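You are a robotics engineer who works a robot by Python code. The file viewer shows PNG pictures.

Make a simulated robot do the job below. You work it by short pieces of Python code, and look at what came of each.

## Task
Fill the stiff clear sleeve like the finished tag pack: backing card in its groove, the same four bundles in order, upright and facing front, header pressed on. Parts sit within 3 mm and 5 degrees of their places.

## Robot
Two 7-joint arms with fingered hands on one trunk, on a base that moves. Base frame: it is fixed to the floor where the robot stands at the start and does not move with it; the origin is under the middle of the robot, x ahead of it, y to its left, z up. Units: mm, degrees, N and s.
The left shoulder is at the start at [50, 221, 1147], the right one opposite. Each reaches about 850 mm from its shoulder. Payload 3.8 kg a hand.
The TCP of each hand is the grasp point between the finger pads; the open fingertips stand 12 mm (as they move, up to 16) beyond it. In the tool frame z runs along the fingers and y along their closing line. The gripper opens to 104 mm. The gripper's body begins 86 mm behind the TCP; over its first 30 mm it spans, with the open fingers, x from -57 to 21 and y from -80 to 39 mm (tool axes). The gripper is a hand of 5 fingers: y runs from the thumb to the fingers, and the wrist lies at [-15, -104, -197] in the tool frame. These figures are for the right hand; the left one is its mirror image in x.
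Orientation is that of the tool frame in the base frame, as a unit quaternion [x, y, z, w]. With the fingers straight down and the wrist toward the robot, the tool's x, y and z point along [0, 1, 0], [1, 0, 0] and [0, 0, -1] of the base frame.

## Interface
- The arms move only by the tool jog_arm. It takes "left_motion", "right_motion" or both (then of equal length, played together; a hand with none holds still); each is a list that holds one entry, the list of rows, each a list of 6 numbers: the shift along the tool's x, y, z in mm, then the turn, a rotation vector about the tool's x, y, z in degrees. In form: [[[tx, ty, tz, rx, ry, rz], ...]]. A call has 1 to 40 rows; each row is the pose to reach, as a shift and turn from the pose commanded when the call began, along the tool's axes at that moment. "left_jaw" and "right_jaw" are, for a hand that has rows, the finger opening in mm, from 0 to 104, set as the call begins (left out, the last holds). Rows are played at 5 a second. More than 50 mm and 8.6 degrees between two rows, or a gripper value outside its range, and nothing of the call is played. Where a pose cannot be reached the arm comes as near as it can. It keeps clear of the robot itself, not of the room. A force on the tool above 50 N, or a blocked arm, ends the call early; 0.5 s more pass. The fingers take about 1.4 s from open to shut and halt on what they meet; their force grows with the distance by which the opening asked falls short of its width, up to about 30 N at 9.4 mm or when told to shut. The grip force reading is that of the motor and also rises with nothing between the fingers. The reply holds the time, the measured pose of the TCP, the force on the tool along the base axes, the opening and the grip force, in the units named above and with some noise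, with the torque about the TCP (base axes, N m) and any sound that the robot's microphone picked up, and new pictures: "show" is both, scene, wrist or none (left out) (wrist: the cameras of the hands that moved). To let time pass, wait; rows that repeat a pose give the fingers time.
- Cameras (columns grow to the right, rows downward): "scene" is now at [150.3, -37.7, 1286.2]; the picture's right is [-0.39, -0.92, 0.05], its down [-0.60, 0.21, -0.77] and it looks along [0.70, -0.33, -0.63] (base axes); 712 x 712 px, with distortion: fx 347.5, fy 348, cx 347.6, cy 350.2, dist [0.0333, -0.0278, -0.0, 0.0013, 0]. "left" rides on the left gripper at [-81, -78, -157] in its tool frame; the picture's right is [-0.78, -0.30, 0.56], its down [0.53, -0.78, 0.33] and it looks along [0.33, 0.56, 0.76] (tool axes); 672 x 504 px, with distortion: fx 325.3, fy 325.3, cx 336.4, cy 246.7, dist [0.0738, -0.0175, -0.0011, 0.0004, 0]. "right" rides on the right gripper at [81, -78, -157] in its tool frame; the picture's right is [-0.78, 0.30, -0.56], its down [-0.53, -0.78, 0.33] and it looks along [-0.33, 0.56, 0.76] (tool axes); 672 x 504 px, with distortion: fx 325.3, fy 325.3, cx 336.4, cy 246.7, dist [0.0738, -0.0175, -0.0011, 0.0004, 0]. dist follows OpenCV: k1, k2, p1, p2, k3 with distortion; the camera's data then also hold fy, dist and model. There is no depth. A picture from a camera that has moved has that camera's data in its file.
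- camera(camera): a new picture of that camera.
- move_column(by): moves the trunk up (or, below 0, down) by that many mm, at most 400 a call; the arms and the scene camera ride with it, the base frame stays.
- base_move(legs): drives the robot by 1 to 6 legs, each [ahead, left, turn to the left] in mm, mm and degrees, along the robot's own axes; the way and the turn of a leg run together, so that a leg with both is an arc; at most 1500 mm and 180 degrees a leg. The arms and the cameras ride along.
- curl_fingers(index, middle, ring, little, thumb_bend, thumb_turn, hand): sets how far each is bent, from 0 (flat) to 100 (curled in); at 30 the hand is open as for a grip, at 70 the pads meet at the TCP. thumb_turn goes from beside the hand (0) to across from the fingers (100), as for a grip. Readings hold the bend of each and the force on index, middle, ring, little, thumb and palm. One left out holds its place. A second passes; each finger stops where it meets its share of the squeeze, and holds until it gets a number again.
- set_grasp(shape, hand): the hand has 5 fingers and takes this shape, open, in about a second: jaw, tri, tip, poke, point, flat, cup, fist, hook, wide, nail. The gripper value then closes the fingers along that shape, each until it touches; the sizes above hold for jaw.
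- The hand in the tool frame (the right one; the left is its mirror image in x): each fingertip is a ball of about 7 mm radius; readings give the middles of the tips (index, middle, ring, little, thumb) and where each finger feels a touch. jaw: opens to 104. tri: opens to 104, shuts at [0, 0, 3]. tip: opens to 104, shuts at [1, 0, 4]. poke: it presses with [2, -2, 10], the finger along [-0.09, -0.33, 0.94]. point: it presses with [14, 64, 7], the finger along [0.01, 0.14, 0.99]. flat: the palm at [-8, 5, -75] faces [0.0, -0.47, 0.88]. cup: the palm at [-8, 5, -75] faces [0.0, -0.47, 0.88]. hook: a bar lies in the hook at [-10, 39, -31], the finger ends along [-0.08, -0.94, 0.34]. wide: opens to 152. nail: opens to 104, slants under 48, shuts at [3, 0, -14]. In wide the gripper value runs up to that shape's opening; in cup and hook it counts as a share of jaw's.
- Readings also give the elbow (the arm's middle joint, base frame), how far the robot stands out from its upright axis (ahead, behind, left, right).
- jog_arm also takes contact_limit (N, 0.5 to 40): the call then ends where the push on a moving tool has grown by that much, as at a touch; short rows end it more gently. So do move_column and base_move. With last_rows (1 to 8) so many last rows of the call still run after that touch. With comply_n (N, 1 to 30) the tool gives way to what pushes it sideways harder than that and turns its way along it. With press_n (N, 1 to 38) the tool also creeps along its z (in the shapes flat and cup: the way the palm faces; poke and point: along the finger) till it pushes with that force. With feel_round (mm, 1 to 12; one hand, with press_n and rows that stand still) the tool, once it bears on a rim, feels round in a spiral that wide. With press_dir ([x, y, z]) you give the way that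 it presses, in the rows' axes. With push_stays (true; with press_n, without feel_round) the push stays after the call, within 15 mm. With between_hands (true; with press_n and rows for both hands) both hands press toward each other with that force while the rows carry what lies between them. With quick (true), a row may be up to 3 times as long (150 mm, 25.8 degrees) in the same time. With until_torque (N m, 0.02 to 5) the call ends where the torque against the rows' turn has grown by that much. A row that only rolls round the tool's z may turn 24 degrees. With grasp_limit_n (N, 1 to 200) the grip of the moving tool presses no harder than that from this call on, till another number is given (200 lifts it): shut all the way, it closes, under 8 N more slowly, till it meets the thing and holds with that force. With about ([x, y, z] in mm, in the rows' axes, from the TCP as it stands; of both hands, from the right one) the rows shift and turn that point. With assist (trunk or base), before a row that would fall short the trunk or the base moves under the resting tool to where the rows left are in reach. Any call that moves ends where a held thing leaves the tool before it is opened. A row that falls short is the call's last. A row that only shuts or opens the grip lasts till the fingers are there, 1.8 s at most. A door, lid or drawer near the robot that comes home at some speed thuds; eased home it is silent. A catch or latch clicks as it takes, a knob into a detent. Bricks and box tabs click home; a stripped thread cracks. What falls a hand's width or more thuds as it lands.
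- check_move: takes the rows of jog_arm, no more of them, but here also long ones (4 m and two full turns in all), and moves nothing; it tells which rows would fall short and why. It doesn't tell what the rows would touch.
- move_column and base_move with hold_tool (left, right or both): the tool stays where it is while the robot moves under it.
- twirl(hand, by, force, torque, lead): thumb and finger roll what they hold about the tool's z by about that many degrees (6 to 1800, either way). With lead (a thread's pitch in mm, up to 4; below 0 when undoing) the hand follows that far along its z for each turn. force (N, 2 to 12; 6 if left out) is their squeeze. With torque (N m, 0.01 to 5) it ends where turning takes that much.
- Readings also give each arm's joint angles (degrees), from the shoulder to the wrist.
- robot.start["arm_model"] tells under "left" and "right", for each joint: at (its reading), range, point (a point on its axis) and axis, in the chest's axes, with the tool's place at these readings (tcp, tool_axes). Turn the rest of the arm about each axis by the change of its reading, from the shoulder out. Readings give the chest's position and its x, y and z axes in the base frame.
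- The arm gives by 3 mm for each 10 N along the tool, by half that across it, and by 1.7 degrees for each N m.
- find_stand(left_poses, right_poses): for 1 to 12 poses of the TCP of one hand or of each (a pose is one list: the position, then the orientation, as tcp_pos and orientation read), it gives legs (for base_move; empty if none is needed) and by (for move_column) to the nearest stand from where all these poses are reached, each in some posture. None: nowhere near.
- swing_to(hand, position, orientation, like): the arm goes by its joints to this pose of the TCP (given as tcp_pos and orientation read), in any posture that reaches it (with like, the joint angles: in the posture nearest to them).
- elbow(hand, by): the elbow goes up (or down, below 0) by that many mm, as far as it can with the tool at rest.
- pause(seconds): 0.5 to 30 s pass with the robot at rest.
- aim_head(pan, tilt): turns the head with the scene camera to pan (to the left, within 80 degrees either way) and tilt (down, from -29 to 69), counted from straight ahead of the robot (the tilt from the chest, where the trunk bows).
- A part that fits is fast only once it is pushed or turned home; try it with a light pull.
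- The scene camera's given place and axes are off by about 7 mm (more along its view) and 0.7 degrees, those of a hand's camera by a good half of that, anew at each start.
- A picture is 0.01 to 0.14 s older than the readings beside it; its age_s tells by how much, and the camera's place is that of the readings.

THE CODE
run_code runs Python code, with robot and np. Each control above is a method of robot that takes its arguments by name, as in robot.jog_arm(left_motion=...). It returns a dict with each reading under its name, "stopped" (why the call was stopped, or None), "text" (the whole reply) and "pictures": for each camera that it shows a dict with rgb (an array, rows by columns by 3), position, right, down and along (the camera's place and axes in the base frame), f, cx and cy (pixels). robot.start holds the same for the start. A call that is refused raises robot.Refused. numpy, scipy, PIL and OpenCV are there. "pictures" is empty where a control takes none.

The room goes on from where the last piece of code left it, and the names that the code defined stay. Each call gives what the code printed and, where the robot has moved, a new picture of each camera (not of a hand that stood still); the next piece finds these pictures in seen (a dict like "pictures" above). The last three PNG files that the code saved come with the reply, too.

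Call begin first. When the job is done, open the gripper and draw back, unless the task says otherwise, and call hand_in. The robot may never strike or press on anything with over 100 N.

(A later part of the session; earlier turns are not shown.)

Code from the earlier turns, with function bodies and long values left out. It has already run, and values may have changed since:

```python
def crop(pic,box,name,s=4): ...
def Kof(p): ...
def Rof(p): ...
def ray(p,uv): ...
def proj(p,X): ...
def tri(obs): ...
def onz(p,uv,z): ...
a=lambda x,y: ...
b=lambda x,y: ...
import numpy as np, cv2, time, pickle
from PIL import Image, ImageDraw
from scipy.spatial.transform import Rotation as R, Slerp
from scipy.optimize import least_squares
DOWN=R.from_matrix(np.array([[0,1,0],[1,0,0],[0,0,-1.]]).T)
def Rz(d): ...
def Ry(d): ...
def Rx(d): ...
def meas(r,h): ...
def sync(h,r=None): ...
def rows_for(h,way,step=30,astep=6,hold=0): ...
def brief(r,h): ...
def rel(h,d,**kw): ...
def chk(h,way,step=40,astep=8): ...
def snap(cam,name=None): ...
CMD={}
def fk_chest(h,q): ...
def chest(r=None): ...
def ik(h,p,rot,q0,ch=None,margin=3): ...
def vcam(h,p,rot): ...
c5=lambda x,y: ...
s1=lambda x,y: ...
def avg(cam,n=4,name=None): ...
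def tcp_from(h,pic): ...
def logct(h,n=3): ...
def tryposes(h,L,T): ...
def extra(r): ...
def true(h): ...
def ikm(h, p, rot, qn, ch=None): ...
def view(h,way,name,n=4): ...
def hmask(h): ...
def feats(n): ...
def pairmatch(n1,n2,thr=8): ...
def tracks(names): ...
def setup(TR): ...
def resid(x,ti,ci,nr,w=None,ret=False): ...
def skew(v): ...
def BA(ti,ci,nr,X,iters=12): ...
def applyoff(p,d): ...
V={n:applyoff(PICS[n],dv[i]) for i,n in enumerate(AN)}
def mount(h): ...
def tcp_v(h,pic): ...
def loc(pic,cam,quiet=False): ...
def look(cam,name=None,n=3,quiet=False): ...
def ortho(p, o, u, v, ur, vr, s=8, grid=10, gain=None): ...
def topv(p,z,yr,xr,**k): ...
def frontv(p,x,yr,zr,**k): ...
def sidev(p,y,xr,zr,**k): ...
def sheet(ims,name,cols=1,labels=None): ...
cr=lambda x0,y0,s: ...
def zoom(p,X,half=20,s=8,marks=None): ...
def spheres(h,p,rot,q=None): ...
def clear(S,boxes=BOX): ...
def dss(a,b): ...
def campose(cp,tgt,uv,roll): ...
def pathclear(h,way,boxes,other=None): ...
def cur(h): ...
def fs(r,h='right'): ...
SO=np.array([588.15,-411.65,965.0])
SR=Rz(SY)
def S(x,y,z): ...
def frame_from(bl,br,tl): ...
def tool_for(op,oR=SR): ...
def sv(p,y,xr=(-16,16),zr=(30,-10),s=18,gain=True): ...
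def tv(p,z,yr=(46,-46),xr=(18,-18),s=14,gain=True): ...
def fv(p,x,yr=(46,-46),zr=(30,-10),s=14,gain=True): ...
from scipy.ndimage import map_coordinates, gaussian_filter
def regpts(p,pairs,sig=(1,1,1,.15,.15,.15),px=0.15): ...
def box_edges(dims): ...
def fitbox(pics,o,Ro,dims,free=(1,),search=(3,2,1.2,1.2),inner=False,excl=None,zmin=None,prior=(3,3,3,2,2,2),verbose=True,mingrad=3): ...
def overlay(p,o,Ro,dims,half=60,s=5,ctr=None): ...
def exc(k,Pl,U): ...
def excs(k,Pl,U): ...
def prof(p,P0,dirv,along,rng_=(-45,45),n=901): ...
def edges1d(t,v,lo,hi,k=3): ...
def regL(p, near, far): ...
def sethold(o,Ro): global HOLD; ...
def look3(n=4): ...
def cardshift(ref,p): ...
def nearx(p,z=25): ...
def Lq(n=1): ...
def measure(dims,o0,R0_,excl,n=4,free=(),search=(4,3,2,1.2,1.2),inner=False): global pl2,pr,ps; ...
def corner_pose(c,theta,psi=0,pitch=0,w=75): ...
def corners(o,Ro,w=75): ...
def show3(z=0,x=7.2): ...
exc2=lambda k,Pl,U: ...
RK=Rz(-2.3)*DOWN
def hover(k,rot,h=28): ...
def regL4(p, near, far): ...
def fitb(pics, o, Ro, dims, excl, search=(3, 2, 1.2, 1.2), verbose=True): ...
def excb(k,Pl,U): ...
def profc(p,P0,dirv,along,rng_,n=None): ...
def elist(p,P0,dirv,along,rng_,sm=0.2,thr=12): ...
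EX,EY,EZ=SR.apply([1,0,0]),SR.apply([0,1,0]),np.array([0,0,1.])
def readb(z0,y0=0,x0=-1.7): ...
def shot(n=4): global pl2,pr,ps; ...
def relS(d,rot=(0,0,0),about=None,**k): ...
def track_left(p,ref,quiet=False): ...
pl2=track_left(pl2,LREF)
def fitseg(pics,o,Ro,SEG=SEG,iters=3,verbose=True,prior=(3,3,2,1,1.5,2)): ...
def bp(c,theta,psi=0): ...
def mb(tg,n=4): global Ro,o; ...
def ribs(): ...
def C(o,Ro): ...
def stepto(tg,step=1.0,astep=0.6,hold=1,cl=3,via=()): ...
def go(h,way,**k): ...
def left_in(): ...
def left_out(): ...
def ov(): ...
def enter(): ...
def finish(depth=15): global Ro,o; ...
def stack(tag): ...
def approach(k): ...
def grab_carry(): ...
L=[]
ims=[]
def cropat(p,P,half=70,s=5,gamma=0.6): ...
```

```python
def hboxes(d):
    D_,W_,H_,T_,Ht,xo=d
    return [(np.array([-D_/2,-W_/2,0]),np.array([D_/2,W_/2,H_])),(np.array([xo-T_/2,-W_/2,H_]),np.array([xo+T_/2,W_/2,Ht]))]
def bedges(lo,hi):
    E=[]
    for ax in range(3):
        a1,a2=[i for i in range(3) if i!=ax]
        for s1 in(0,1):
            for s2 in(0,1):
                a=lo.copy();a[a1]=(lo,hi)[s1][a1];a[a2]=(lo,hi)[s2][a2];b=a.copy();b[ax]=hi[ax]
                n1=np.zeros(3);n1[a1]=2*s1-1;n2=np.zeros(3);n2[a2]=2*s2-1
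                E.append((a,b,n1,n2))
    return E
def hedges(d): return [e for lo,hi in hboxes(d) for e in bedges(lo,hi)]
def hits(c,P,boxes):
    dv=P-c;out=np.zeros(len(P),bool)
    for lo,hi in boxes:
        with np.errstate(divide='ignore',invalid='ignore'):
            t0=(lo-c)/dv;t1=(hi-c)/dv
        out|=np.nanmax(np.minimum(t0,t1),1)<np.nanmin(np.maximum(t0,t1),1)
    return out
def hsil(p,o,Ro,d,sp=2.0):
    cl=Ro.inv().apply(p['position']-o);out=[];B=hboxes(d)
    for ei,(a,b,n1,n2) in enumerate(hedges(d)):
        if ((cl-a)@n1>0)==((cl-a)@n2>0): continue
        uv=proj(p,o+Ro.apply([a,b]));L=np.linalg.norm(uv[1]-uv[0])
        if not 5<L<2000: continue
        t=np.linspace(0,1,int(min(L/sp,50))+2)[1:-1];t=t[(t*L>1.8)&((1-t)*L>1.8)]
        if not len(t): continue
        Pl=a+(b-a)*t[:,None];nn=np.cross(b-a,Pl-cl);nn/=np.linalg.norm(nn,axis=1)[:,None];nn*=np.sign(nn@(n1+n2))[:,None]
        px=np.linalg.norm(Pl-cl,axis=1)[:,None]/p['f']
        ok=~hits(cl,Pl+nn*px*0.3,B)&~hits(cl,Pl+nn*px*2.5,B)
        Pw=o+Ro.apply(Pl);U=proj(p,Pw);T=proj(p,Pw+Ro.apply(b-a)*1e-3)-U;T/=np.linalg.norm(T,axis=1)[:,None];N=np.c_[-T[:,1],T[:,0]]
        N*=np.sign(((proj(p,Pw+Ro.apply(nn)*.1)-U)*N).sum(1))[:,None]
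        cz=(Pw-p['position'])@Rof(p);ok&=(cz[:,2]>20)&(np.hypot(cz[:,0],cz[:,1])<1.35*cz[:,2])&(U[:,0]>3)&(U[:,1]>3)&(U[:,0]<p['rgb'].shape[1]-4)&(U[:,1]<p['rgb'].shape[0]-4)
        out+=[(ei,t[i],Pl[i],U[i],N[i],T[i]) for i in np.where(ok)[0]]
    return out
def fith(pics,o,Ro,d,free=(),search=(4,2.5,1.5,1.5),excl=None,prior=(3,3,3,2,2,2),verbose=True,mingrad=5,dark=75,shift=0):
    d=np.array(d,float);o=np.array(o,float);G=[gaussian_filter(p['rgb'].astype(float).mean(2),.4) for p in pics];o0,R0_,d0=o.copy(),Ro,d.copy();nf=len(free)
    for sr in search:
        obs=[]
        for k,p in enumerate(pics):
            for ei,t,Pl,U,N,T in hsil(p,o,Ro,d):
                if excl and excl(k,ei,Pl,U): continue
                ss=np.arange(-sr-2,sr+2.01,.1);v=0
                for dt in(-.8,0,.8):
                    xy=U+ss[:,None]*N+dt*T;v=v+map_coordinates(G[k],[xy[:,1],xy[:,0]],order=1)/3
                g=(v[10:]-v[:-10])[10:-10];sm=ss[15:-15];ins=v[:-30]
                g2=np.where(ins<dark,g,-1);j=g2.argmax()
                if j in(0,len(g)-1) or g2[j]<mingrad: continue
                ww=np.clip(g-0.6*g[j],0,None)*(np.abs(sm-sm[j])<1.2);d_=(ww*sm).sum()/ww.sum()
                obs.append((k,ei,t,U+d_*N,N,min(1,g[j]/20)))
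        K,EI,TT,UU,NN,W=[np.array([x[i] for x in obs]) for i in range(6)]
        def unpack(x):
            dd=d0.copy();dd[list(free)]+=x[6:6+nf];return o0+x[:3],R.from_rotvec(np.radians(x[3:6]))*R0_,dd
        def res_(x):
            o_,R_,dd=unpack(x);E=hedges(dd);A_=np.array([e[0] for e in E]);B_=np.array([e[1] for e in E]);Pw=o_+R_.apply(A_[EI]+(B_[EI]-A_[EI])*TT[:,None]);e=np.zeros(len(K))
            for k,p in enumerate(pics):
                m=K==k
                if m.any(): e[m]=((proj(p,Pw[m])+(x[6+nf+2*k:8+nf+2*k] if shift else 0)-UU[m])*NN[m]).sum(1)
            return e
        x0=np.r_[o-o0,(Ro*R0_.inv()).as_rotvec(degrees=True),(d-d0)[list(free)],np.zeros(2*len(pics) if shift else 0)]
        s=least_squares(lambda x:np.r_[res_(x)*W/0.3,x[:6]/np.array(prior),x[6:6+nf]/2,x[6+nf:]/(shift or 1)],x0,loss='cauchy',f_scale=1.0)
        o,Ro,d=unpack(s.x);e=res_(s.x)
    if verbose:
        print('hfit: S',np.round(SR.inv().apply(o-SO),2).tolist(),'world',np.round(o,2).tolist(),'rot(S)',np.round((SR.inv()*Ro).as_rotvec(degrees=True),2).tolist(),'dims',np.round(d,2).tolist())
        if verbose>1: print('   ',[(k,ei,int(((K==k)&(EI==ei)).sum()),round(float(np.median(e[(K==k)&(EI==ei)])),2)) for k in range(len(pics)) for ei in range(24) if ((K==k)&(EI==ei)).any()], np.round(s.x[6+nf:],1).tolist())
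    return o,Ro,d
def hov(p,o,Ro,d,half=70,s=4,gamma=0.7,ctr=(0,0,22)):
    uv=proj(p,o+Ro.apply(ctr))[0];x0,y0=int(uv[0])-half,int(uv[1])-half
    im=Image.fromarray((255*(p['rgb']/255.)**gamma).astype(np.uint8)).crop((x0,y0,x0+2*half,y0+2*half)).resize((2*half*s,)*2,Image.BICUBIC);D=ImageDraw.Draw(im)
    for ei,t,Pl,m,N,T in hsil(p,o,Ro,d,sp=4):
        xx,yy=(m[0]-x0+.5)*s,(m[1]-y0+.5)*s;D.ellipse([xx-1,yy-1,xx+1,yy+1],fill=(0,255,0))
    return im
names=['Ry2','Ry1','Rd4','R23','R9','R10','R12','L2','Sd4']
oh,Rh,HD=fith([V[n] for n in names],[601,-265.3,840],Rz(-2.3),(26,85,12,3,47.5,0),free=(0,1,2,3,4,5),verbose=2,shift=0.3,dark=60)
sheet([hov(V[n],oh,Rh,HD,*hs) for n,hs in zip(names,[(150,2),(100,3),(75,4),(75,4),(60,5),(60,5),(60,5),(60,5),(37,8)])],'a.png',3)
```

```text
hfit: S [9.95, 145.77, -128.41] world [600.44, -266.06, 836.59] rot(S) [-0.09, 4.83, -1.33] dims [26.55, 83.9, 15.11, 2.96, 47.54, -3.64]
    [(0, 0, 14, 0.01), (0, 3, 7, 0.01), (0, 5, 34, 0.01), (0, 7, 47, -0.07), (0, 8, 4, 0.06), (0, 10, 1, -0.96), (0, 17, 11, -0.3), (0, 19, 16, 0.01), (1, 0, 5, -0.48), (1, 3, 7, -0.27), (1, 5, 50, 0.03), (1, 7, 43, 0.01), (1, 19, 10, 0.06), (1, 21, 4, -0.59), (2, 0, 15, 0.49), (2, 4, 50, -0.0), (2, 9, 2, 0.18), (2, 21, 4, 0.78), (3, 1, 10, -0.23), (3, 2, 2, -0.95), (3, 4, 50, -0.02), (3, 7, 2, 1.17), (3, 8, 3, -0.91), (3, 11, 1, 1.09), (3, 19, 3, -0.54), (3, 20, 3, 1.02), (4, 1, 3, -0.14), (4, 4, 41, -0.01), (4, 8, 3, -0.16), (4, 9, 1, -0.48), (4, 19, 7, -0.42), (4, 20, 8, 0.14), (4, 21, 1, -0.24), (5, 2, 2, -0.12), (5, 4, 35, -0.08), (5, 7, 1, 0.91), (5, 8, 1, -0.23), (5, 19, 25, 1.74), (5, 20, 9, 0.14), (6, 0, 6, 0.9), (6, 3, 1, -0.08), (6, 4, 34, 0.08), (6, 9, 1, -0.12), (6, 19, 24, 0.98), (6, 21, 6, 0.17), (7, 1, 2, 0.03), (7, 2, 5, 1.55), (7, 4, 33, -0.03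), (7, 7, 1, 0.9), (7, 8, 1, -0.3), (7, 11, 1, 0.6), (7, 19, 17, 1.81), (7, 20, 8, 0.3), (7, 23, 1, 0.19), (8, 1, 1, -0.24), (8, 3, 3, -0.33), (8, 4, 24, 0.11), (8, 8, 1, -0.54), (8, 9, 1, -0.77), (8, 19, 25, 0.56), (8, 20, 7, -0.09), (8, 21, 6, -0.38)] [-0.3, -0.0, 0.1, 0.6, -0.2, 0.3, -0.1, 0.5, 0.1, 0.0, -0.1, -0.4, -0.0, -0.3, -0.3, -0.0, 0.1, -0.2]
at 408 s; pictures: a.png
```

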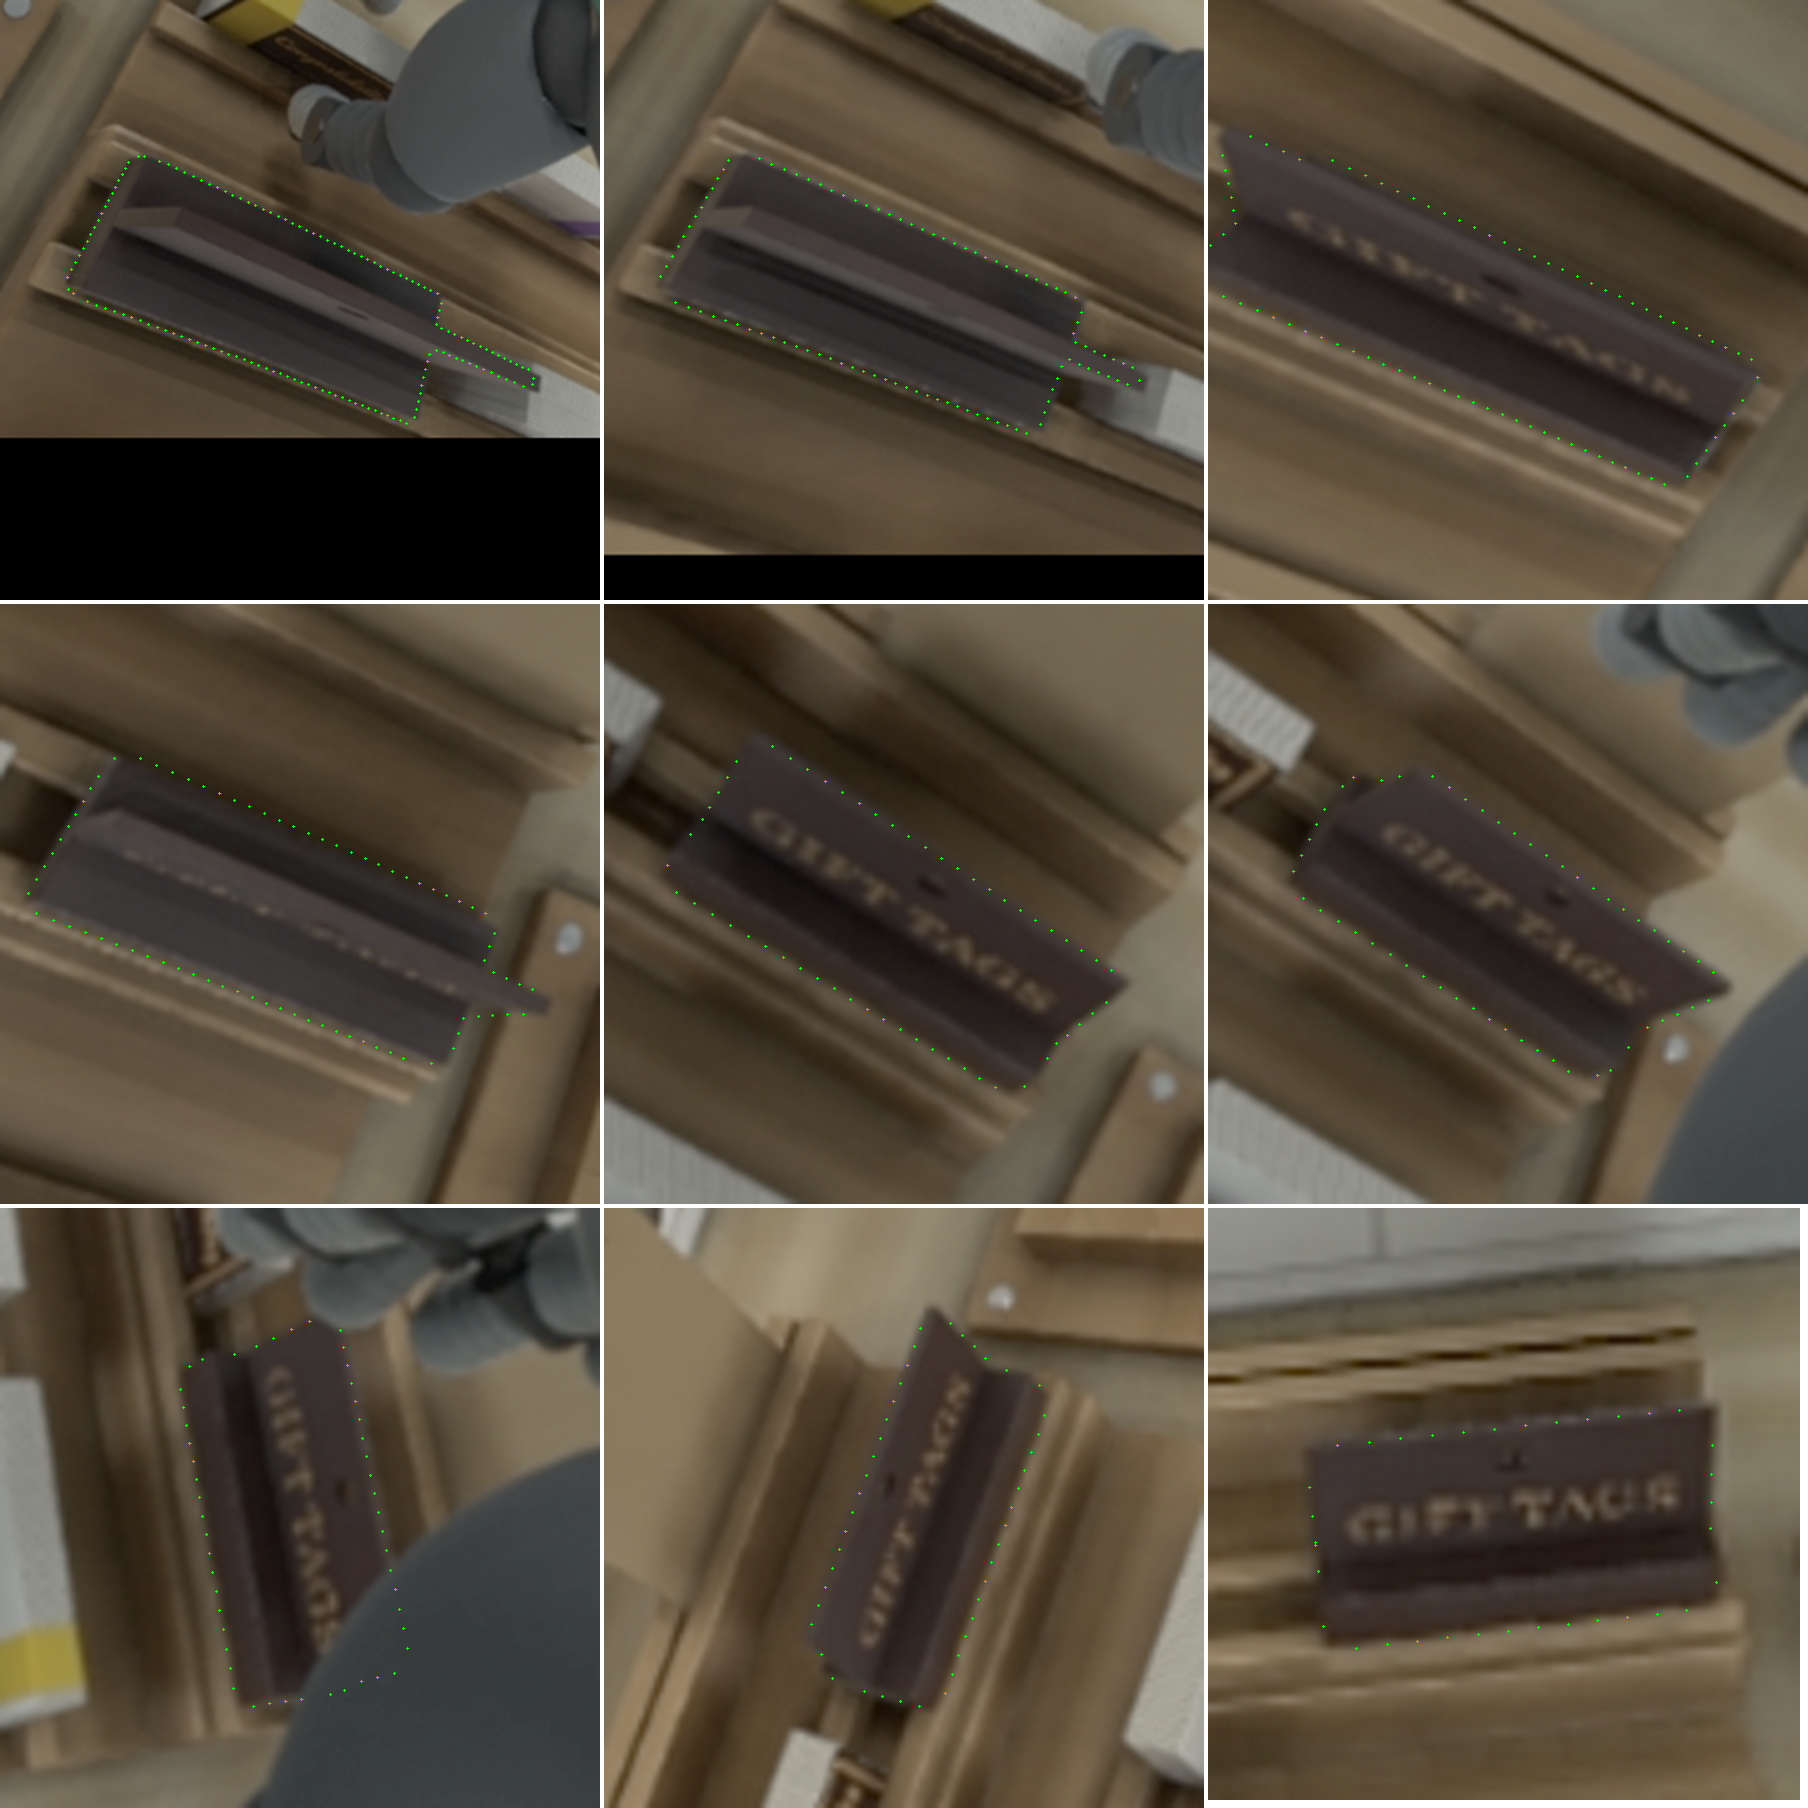

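```python
def px(n,X,Y,ox,oy):
    p=V[n];uv=proj(p,[850,-605,965])[0];x0,y0=int(uv[0])-75,int(uv[1])-75
    return (n,[x0+(X-ox)/5-.5,y0+(Y-oy)/5-.5])
def tri2(obs):
    A=np.zeros((3,3));b=np.zeros(3)
    for n,uv in obs:
        rr=ray(V[n],uv);d=np.array(rr[1] if isinstance(rr,tuple) else rr).ravel();d=d/np.linalg.norm(d);M=np.eye(3)-np.outer(d,d);A+=M;b+=M@V[n]['position']
    X=np.linalg.solve(A,b);print(X,[np.round(proj(V[n],X)[0]-uv,1).tolist() for n,uv in obs]);return X
TLc=tri2([px('R2',476,243,0,0),px('R3',1253,328,754,0),px('R16',465,1002,0,754),px('L4',1087,1053,754,754)])
TRc=tri2([px('R2',618,603,0,0),px('R3',997,322,754,0),px('R16',603,1281,0,754),px('L4',1241,985,754,754)])
BLc=tri2([px('R2',297,358,0,0),px('R16',306,1123,0,754),px('L4',1113,1183,754,754)])
BRc=tri2([px('R2',422,702,0,0),px('R16',438,1395,0,754),px('R3',849,378,754,0)])
print(np.linalg.norm(TLc-TRc),np.linalg.norm(BLc-BRc))
```

```text
[ 859.2 -620.1  996.3] [[0.1, -0.3], [-0.2, 0.2], [0.0, 0.2], [-0.1, -0.0]]
[ 775.9 -606.   997.1] [[-0.9, -0.7], [1.2, 0.2], [0.5, 2.7], [-1.0, -0.1]]
[ 863.1 -594.8  954.8] [[-0.1, 0.2], [0.1, -0.3], [0.1, 0.0]]
[ 780.7 -580.8  955.6] [[-0.2, -0.3], [-0.0, 1.0], [0.9, -0.3]]
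84.45232948598901 83.6535192299356
at 408 s; pictures: none, as the robot has not moved
```

```python
ey=(BLc-BRc);ey/=np.linalg.norm(ey)
mid_t=(TLc+TRc)/2;mid_b=(BLc+BRc)/2
v=mid_t-mid_b;v-=ey*(v@ey);print(np.linalg.norm(v))
ang=np.degrees(np.arctan2(13,47));ez=R.from_rotvec(-ey*np.radians(ang)).apply(v/np.linalg.norm(v));ex=np.cross(ey,ez)
print(ex,ey,ez)
Rf=R.from_matrix(np.c_[ex,ey,ez]);of=mid_b+ex*13
nm=[];
for n,p in V.items():
    c=(of-p['position'])@Rof(p)
    if c[2]>0 and (n in('R1','R2','R3','R4','R5','R6','R7','R8','R9','R13','R15','R16','R17','R18','R19','R20','L1','L2','L3','L4','L5','L6')):
        uv=proj(p,of+ez*20)[0]
        if 30<uv[0]<640 and 30<uv[1]<470: nm.append(n)
print(nm)
sheet([hov(V[n],of,Rf,(26,85,12,3,47.5,0),50,4) for n in nm],'a.png',5,labels=nm)
```

```text
48.755592017374134
[-0.2 -0.9 -0.3] [ 1.  -0.2 -0. ] [-0.  -0.3  1. ]
['R1', 'R2', 'R3', 'R4', 'R5', 'R6', 'R7', 'R8', 'R9', 'R13', 'R15', 'R16', 'R17', 'R20', 'L3', 'L4']
at 408 s; pictures: none, as the robot has not moved
```

```python
nm=['R1','R2','R3','R4','R6','R7','R9','R16','L4']
of2,Rf2,HD=fith([V[n] for n in nm],of,Rf,(26,85,12,3,47.5,0),free=(0,1,2,3,4,5),verbose=2,shift=0.7,dark=60,search=(3,2,1.5,1.5))
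sheet([hov(V[n],of2,Rf2,HD,50,5) for n in nm],'a.png',3,labels=nm)
```

```text
hfit: S [234.31, -183.86, -14.32] world [819.47, -599.25, 950.68] rot(S) [15.52, 13.4, -97.6] dims [25.26, 84.12, 13.61, 2.74, 47.35, -0.13]
    [(0, 0, 4, 0.54), (0, 3, 2, 0.1), (0, 4, 6, -0.33), (0, 9, 3, -0.03), (0, 10, 1, -1.18), (0, 19, 9, -1.16), (0, 21, 4, -1.46), (0, 22, 5, -0.26), (1, 0, 5, -0.09), (1, 3, 4, 0.03), (1, 4, 36, -0.01), (1, 7, 2, 0.05), (1, 9, 3, -0.0), (1, 19, 38, -0.01), (1, 21, 13, -0.03), (1, 22, 10, 0.08), (2, 0, 10, -0.04), (2, 3, 4, -0.19), (2, 5, 7, 0.13), (2, 6, 25, -0.03), (2, 8, 4, -0.03), (2, 11, 3, 0.11), (2, 17, 24, -0.02), (2, 20, 4, 0.03), (2, 23, 10, -0.01), (3, 0, 8, 0.02), (3, 3, 3, 0.28), (3, 4, 9, 0.01), (3, 7, 3, 0.06), (3, 10, 3, 0.03), (3, 19, 5, -0.07), (3, 22, 10, -0.05), (4, 3, 2, -0.0), (4, 4, 18, 0.01), (4, 9, 4, 0.05), (4, 10, 2, -0.0), (4, 19, 19, 0.01), (4, 21, 12, -0.03), (4, 22, 4, -0.12), (5, 3, 3, 0.01), (5, 4, 17, -0.07), (5, 9, 3, -0.06), (5, 19, 20, -0.01), (5, 21, 14, 0.03), (5, 22, 4, 0.14), (6, 3, 3, -0.02), (6, 4, 6, 0.02), (6, 9, 3, -0.1), (6, 19, 17, 0.0), (6, 21, 13, 0.03), (6, 22, 2, 1.05), (7, 0, 4, 0.04), (7, 3, 2, -0.34), (7, 4, 31, 0.04), (7, 7, 1, -0.17), (7, 9, 3, 0.11), (7, 10, 4, -0.16), (7, 19, 31, 0.04), (7, 21, 13, 0.01), (7, 22, 12, 0.68), (8, 0, 5, 0.13), (8, 3, 1, 0.12), (8, 4, 15, -0.0), (8, 7, 2, 0.11), (8, 9, 1, 0.08), (8, 10, 3, 0.09), (8, 19, 16, 0.03), (8, 21, 9, 0.11), (8, 22, 10, 0.06)] [0.2, 0.0, -0.2, -0.0, -0.3, -0.2, 0.0, 0.2, 0.1, -0.1, -0.0, 0.0, -0.2, 0.1, -0.1, -0.1, -0.0, -0.0]
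at 408 s; pictures: a.png
```

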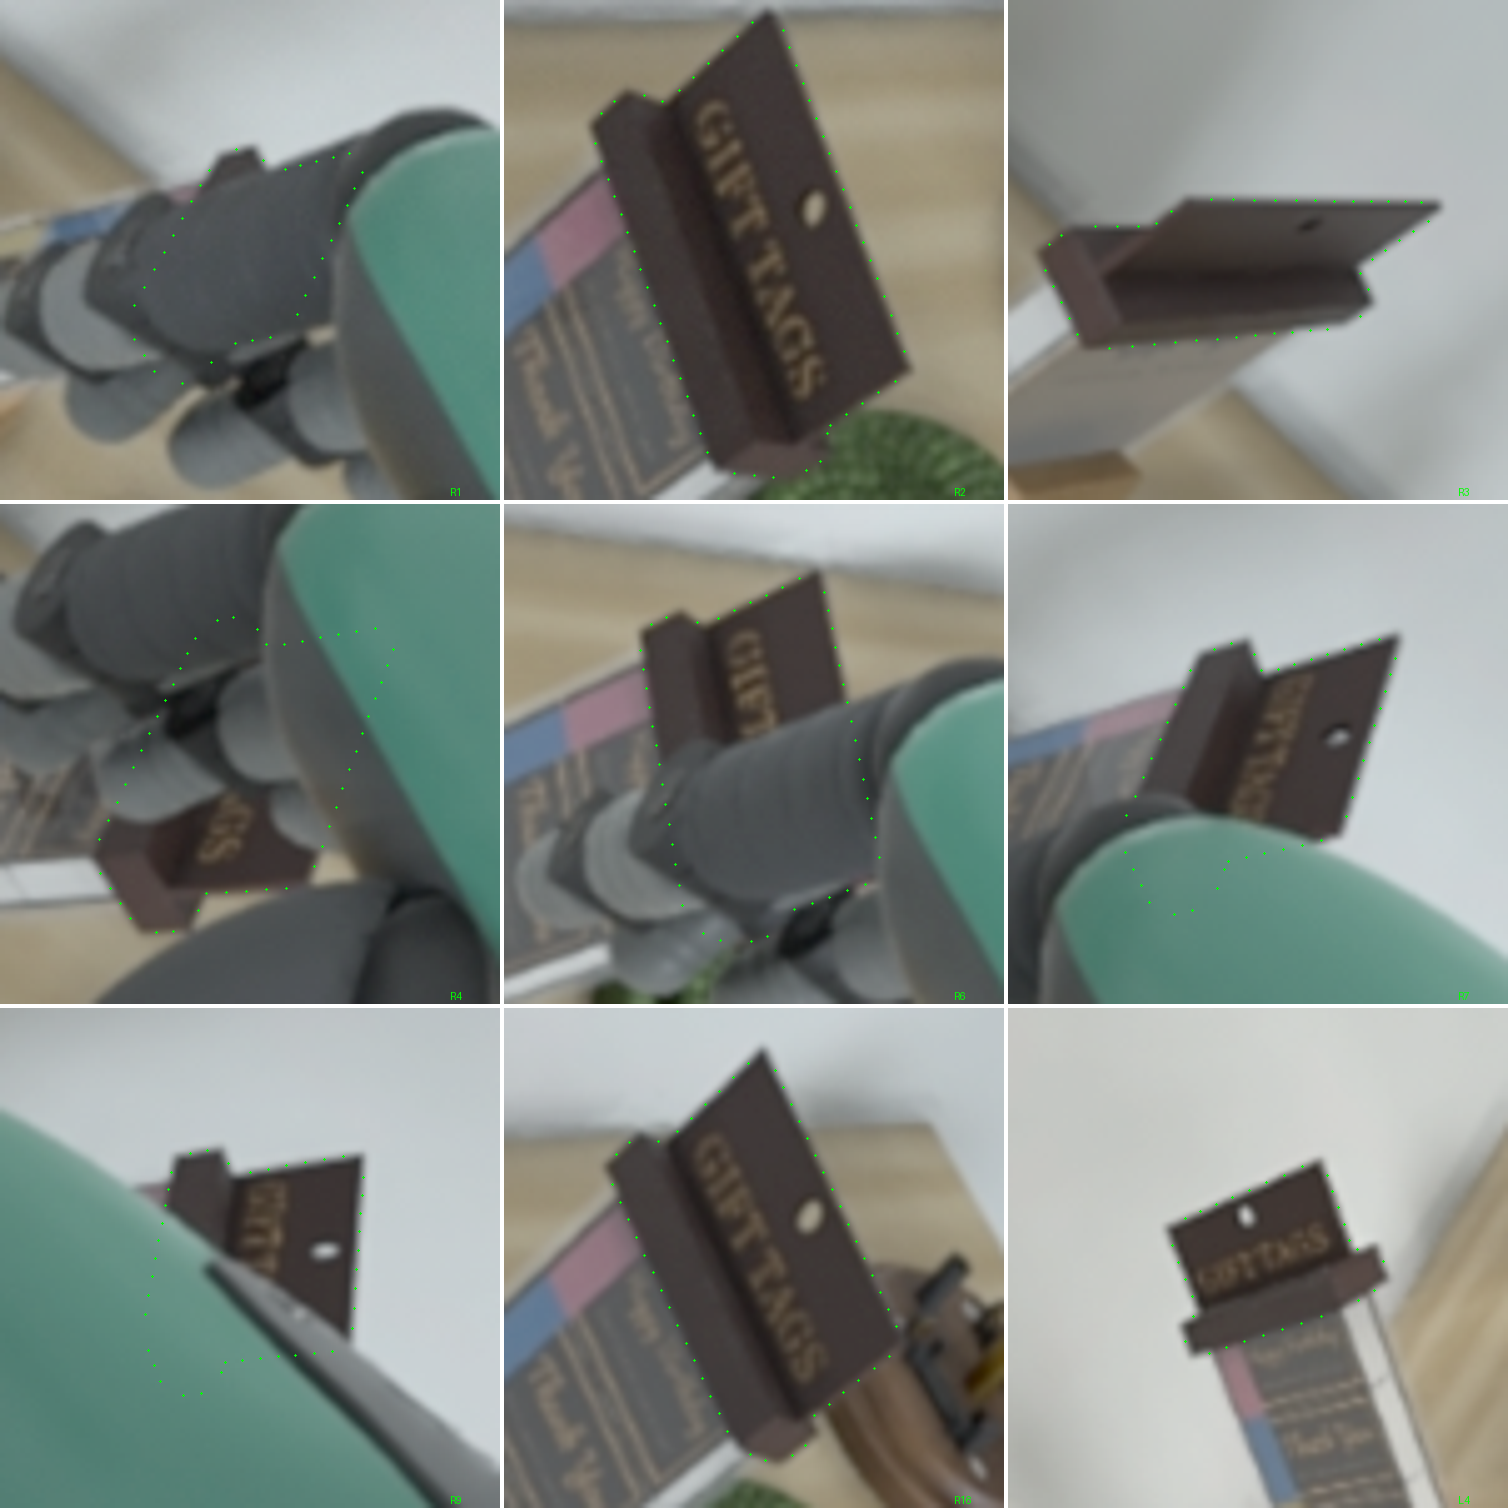

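```python
fx,fy,fz=Rf2.as_matrix().T
sheet([ortho(V[n],of2-7.7*fx,fy,fz,(50,-50),(52,-130),s=5,grid=10,gain=True) for n in('R2','R16','L4')],'a.png',3)
for n in('R2','R16','L4'):
    print(n,elist(V[n],of2-7.7*fx+28*fy,fz,[fy*y for y in np.arange(-3,3.1,1)],(-125,5),sm=0.6,thr=4))
p=V['R3']
sheet([ortho(V[n],of2-37*fy,fx,fz,(-25,25),(52,-130),s=5,grid=10,gain=True) for n in('R3','R4','L4')],'b.png',3)
for n in('R3','R4','L4'):
    print(n,elist(V[n],of2-37*fy-1.75*fx,fz,[fx*y for y in np.arange(-3,3.1,1)],(-125,5),sm=0.5,thr=4))
for n in('Rd4','Sd4'):
    print(n,elist(V[n],S(-7.7,28,0),EZ,[EY*y for y in np.arange(-3,3.1,1)],(-135,5),sm=0.6,thr=4))
```

```text
R2 [(-104.65, 10), (-66.95, -12), (-30.4, 10), (-4.35, -22)]
R16 [(-104.4, 10), (-66.85, -14), (-30.1, 11), (-6.9, -5), (-1.95, -24)]
L4 [(-104.05, 10), (-66.15, -11), (-29.7, 8), (-6.95, -4), (-1.0, -22)]
R3 [(-106.5, -5), (-102.75, 6), (-69.0, -6), (-65.7, 6), (-31.65, -10), (-28.75, 11), (-5.7, -57)]
R4 [(-106.7, -5), (-102.5, 4), (-69.2, -6), (-65.4, 6), (-31.95, -5), (-28.55, 8), (-4.65, -59)]
L4 [(-105.8, -9), (-102.45, 9), (-68.7, -8), (-65.25, 7), (-31.55, -14), (-28.4, 12), (-0.7, -54)]
Rd4 [(-118.9, 5), (-81.6, -8), (-41.5, 6), (-3.1, -9)]
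Sd4 [(-116.7, 11), (-79.55, -19), (-41.0, 15), (0.2, -13), (4.05, -7)]
at 408 s; pictures: a.png, b.png
```

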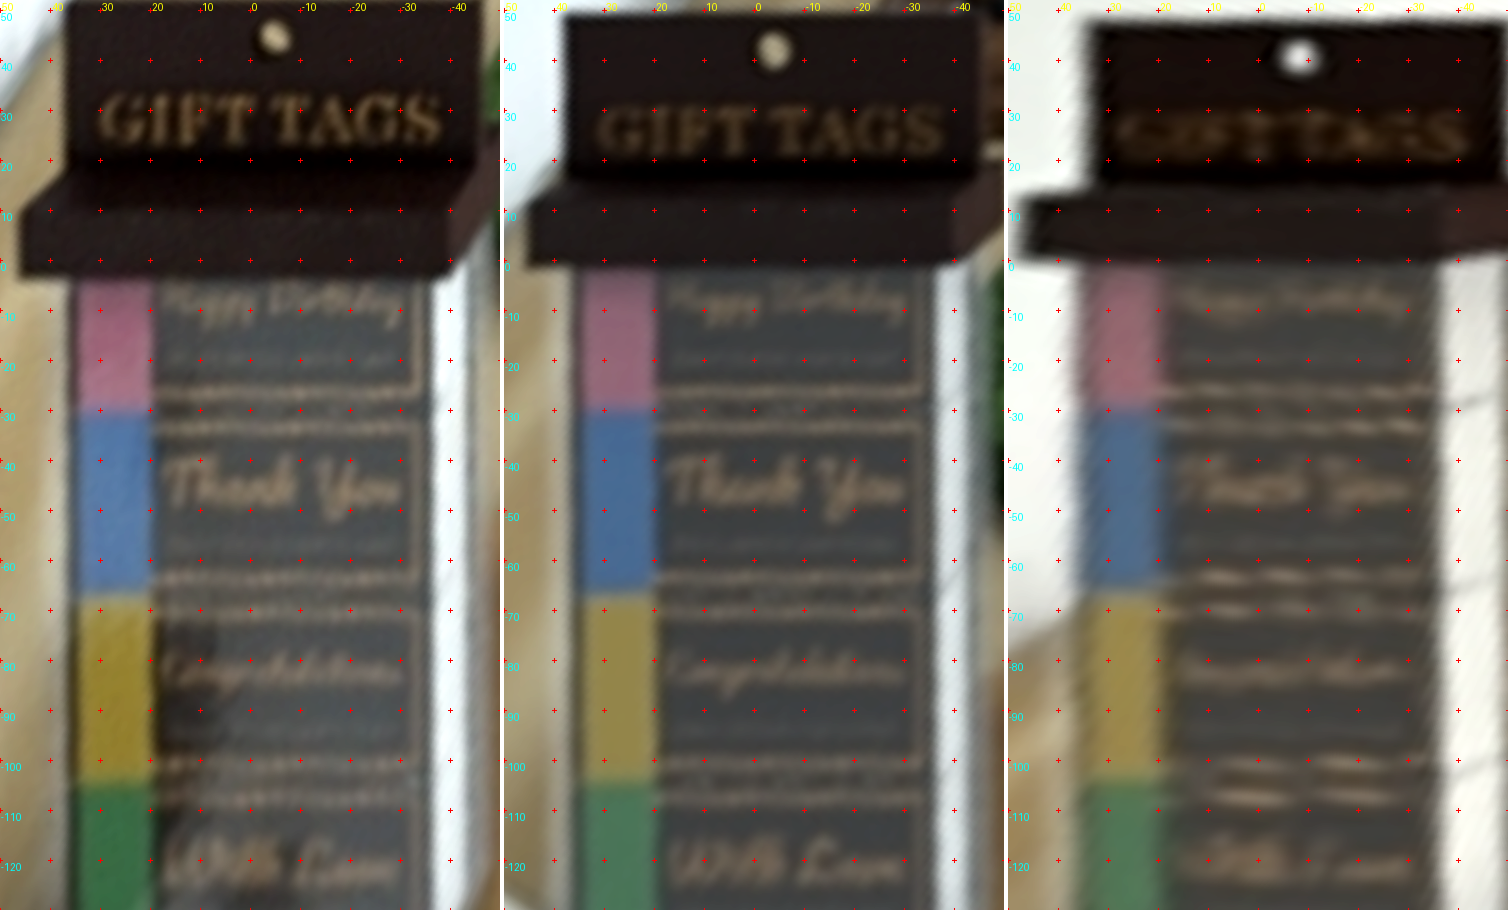

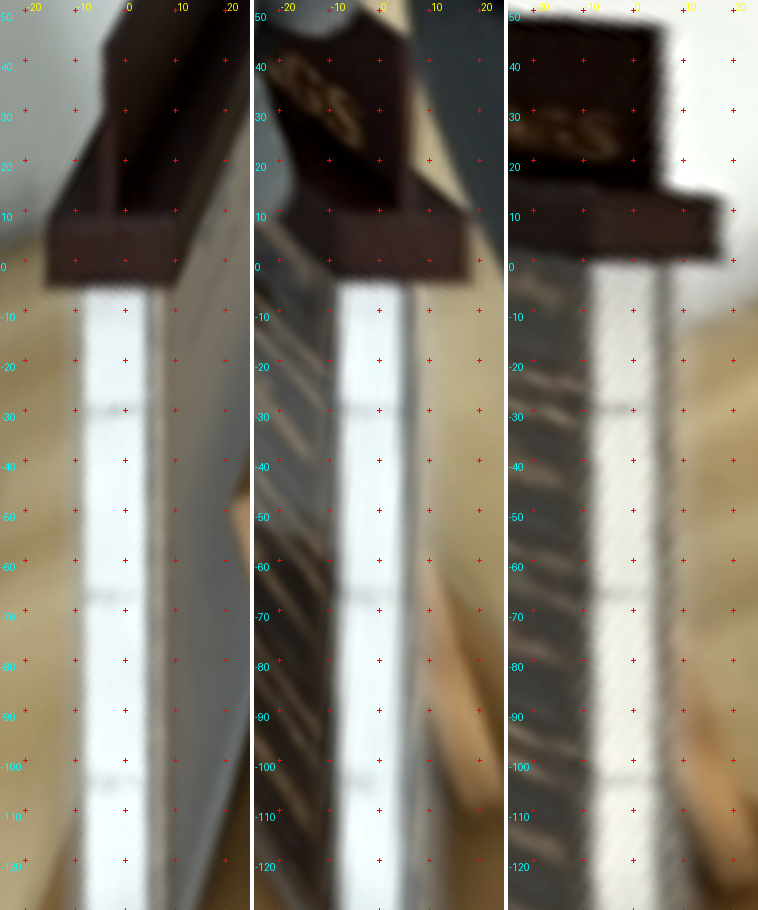

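```python
HD=np.array([25.3,84.15,13.7,2.75,47.4,0.0])
names=['Ry2','Ry1','Rd4','R23','R9','R10','R12','L2','Sd4']
def ex_rack(k,ei,Pl,U): return Pl[2]<1 or (names[k] in('Ry2','Ry1','R23') and ei in(5,7))
oh,Rh,_=fith([V[n] for n in names],[601,-265.3,839.5],Rz(-2.3),HD,verbose=2,shift=0.3,dark=60,excl=ex_rack,prior=(3,3,3,.1,.1,1),search=(2.5,2,1.5))
sheet([hov(V[n],oh,Rh,HD,*hs) for n,hs in zip(names[:6],[(150,2),(100,3),(75,4),(75,4),(60,5),(60,5)])],'a.png',3)
print(Rh.as_rotvec(degrees=True),oh+Rh.apply([0,0,47.4]))
```

```text
hfit: S [10.14, 145.9, -126.31] world [600.63, -265.93, 838.69] rot(S) [-0.04, 0.03, -1.55] dims [25.3, 84.15, 13.7, 2.75, 47.4, 0.0]
    [(0, 3, 11, 0.19), (0, 8, 3, 0.19), (0, 11, 9, 0.22), (0, 15, 2, -0.37), (0, 17, 12, 0.01), (0, 23, 8, 0.89), (1, 3, 10, 0.02), (1, 11, 4, -0.26), (1, 15, 2, -0.63), (1, 17, 3, 0.56), (1, 23, 8, 0.79), (2, 3, 1, 0.65), (2, 9, 1, 0.08), (2, 21, 6, -0.06), (3, 1, 13, -0.01), (3, 19, 3, -0.28), (3, 20, 4, -0.07), (4, 1, 5, -0.06), (4, 8, 2, -0.0), (4, 9, 1, -0.32), (4, 19, 7, -0.07), (4, 20, 7, -0.06), (4, 21, 2, -0.45), (5, 7, 1, 0.16), (5, 8, 1, 0.15), (5, 19, 12, 0.01), (5, 20, 9, 0.01), (6, 3, 2, -0.09), (6, 19, 15, 0.35), (6, 21, 4, 0.11), (7, 1, 4, 0.08), (7, 7, 1, 0.23), (7, 8, 2, -0.07), (7, 19, 8, -0.0), (7, 20, 7, -0.04), (7, 23, 1, 0.4), (8, 1, 3, -0.44), (8, 3, 4, -0.38), (8, 19, 25, 0.14), (8, 20, 6, -0.04), (8, 21, 4, -0.34)] [-0.6, 0.1, 0.2, 0.0, -0.2, 0.1, 0.1, -0.1, 0.1, 0.3, -0.2, 0.1, -1.3, 0.1, 0.1, -0.0, 0.3, 0.9]
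[-0.   0.  -2.5] [ 600.7 -265.9  886.1]
at 408 s; pictures: a.png
```

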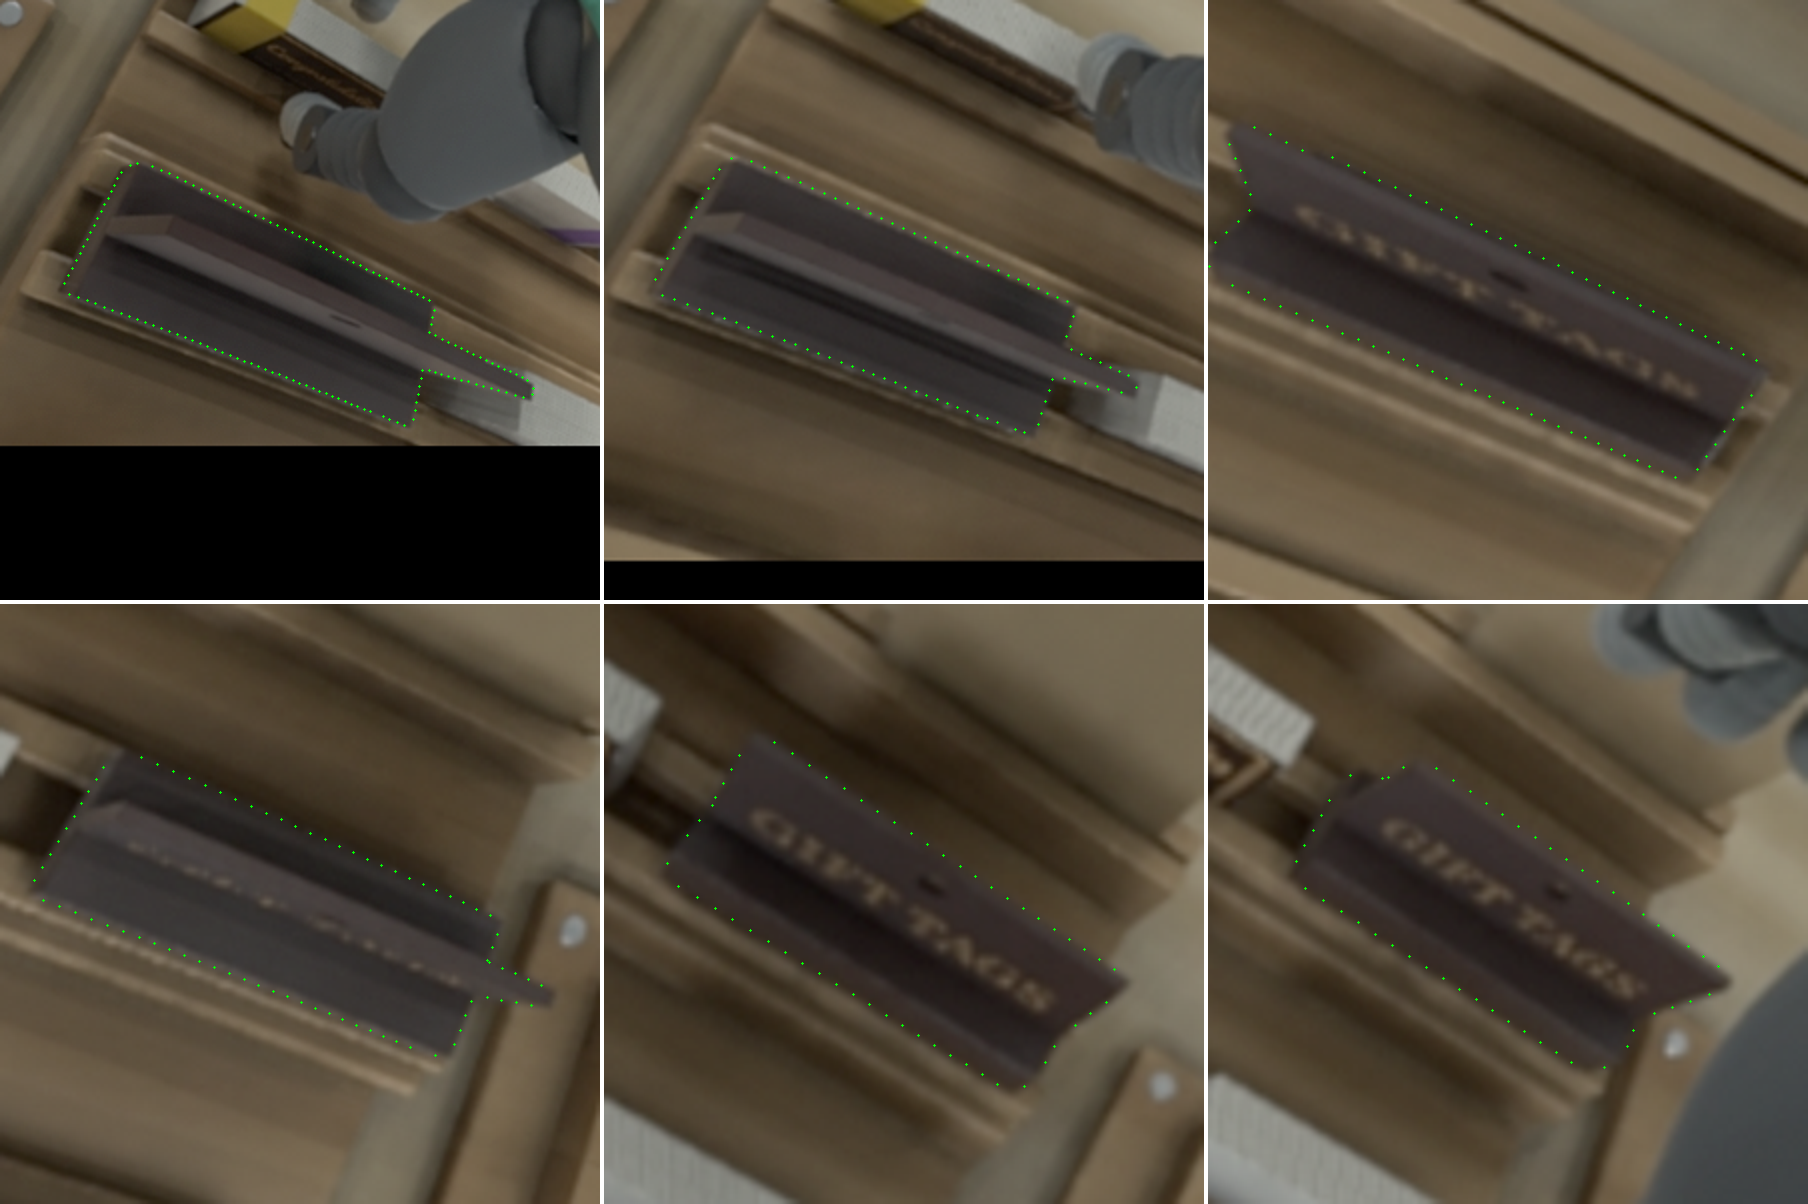

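```python
RH=Rz(-2.4)*DOWN if np.allclose((Rz(-2.3)*DOWN*RK.inv()).magnitude(),0,atol=1e-3) else RK
g=oh+[0,0,27.2];print(g,(RH*RK.inv()).as_rotvec(degrees=True))
r=go('right',[([590,-330,1020],RH),([g[0],g[1],990],RH),(g+[0,0,48],RH)],hold=2,jaw=26)
print({k:v for k,v in r.items() if 'tips' in k and 'right' in k}, r['right_elbow'] if 'right_elbow' in r else [k for k in r if 'elbow' in k])
p=look('right','Rh_head');pv,qv=tcp_v('right',p);err=pv-CMD['right'][0];print('vis-cmd',err,(qv*RH.inv()).as_rotvec(degrees=True))
r=go('right',(g+[0,0,14]-err*[0.5,0.5,1],RH),step=6,hold=2,contact_limit=4)
p=look('right','Rh_head2');pv,qv=tcp_v('right',p);print(pv-g)
ps=look('scene','Sh_head')
sheet([hov(p,oh,Rh,HD,100,4),hov(ps,oh,Rh,HD,50,8)],'a.png',2)
```

```text
[ 600.6 -265.9  865.9] [ 0.   0.  -0.1]
right t 410.5 pos [ 599.5 -267.5  913.7] err [-1.1 -1.6 -0.2] rerr [-0.4  0.3 -0. ] F [-0.3, 0.6, -0.1] w 24.9 gf 0.2 ff [0.0, 0.1, 0.0, 0.0, 0.0, 0.0] stop None
{'right_fingertips': [[8.6, 20.2, 5.1], [-9.7, 20.1, 4.2], [-25.1, -7.0, -55.1], [-36.1, -8.3, -61.7], [-0.3, -20.7, 2.9]]} [357.7, -575.6, 1159.3]
loc right 182 100 0.56 [ 0.54 -1.    0.11 -0.03 -0.08  0.02]
vis-cmd [-0.9 -0.3 -0.6] [-0.2  0.2  0. ]
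right t 412.4 pos [ 601.8 -267.1  878.7] err [ 0.7 -1.3 -1.8] rerr [-0.4  0.3 -0. ] F [-0.7, 0.5, -0.9] w 24.9 gf 0.0 ff [0.0, 0.0, 0.1, 0.1, 0.0, 0.0] stop None
loc right 144 64 0.65 [-0.24  0.16 -0.65 -0.01 -0.03  0.09]
[ 0.6 -0.3 13.2]
loc scene 113 91 0.21 [-0.04 -0.05 -0.08 -0.01 -0.02  0.  ]
at 412 s; pictures: scene, right, a.png
```

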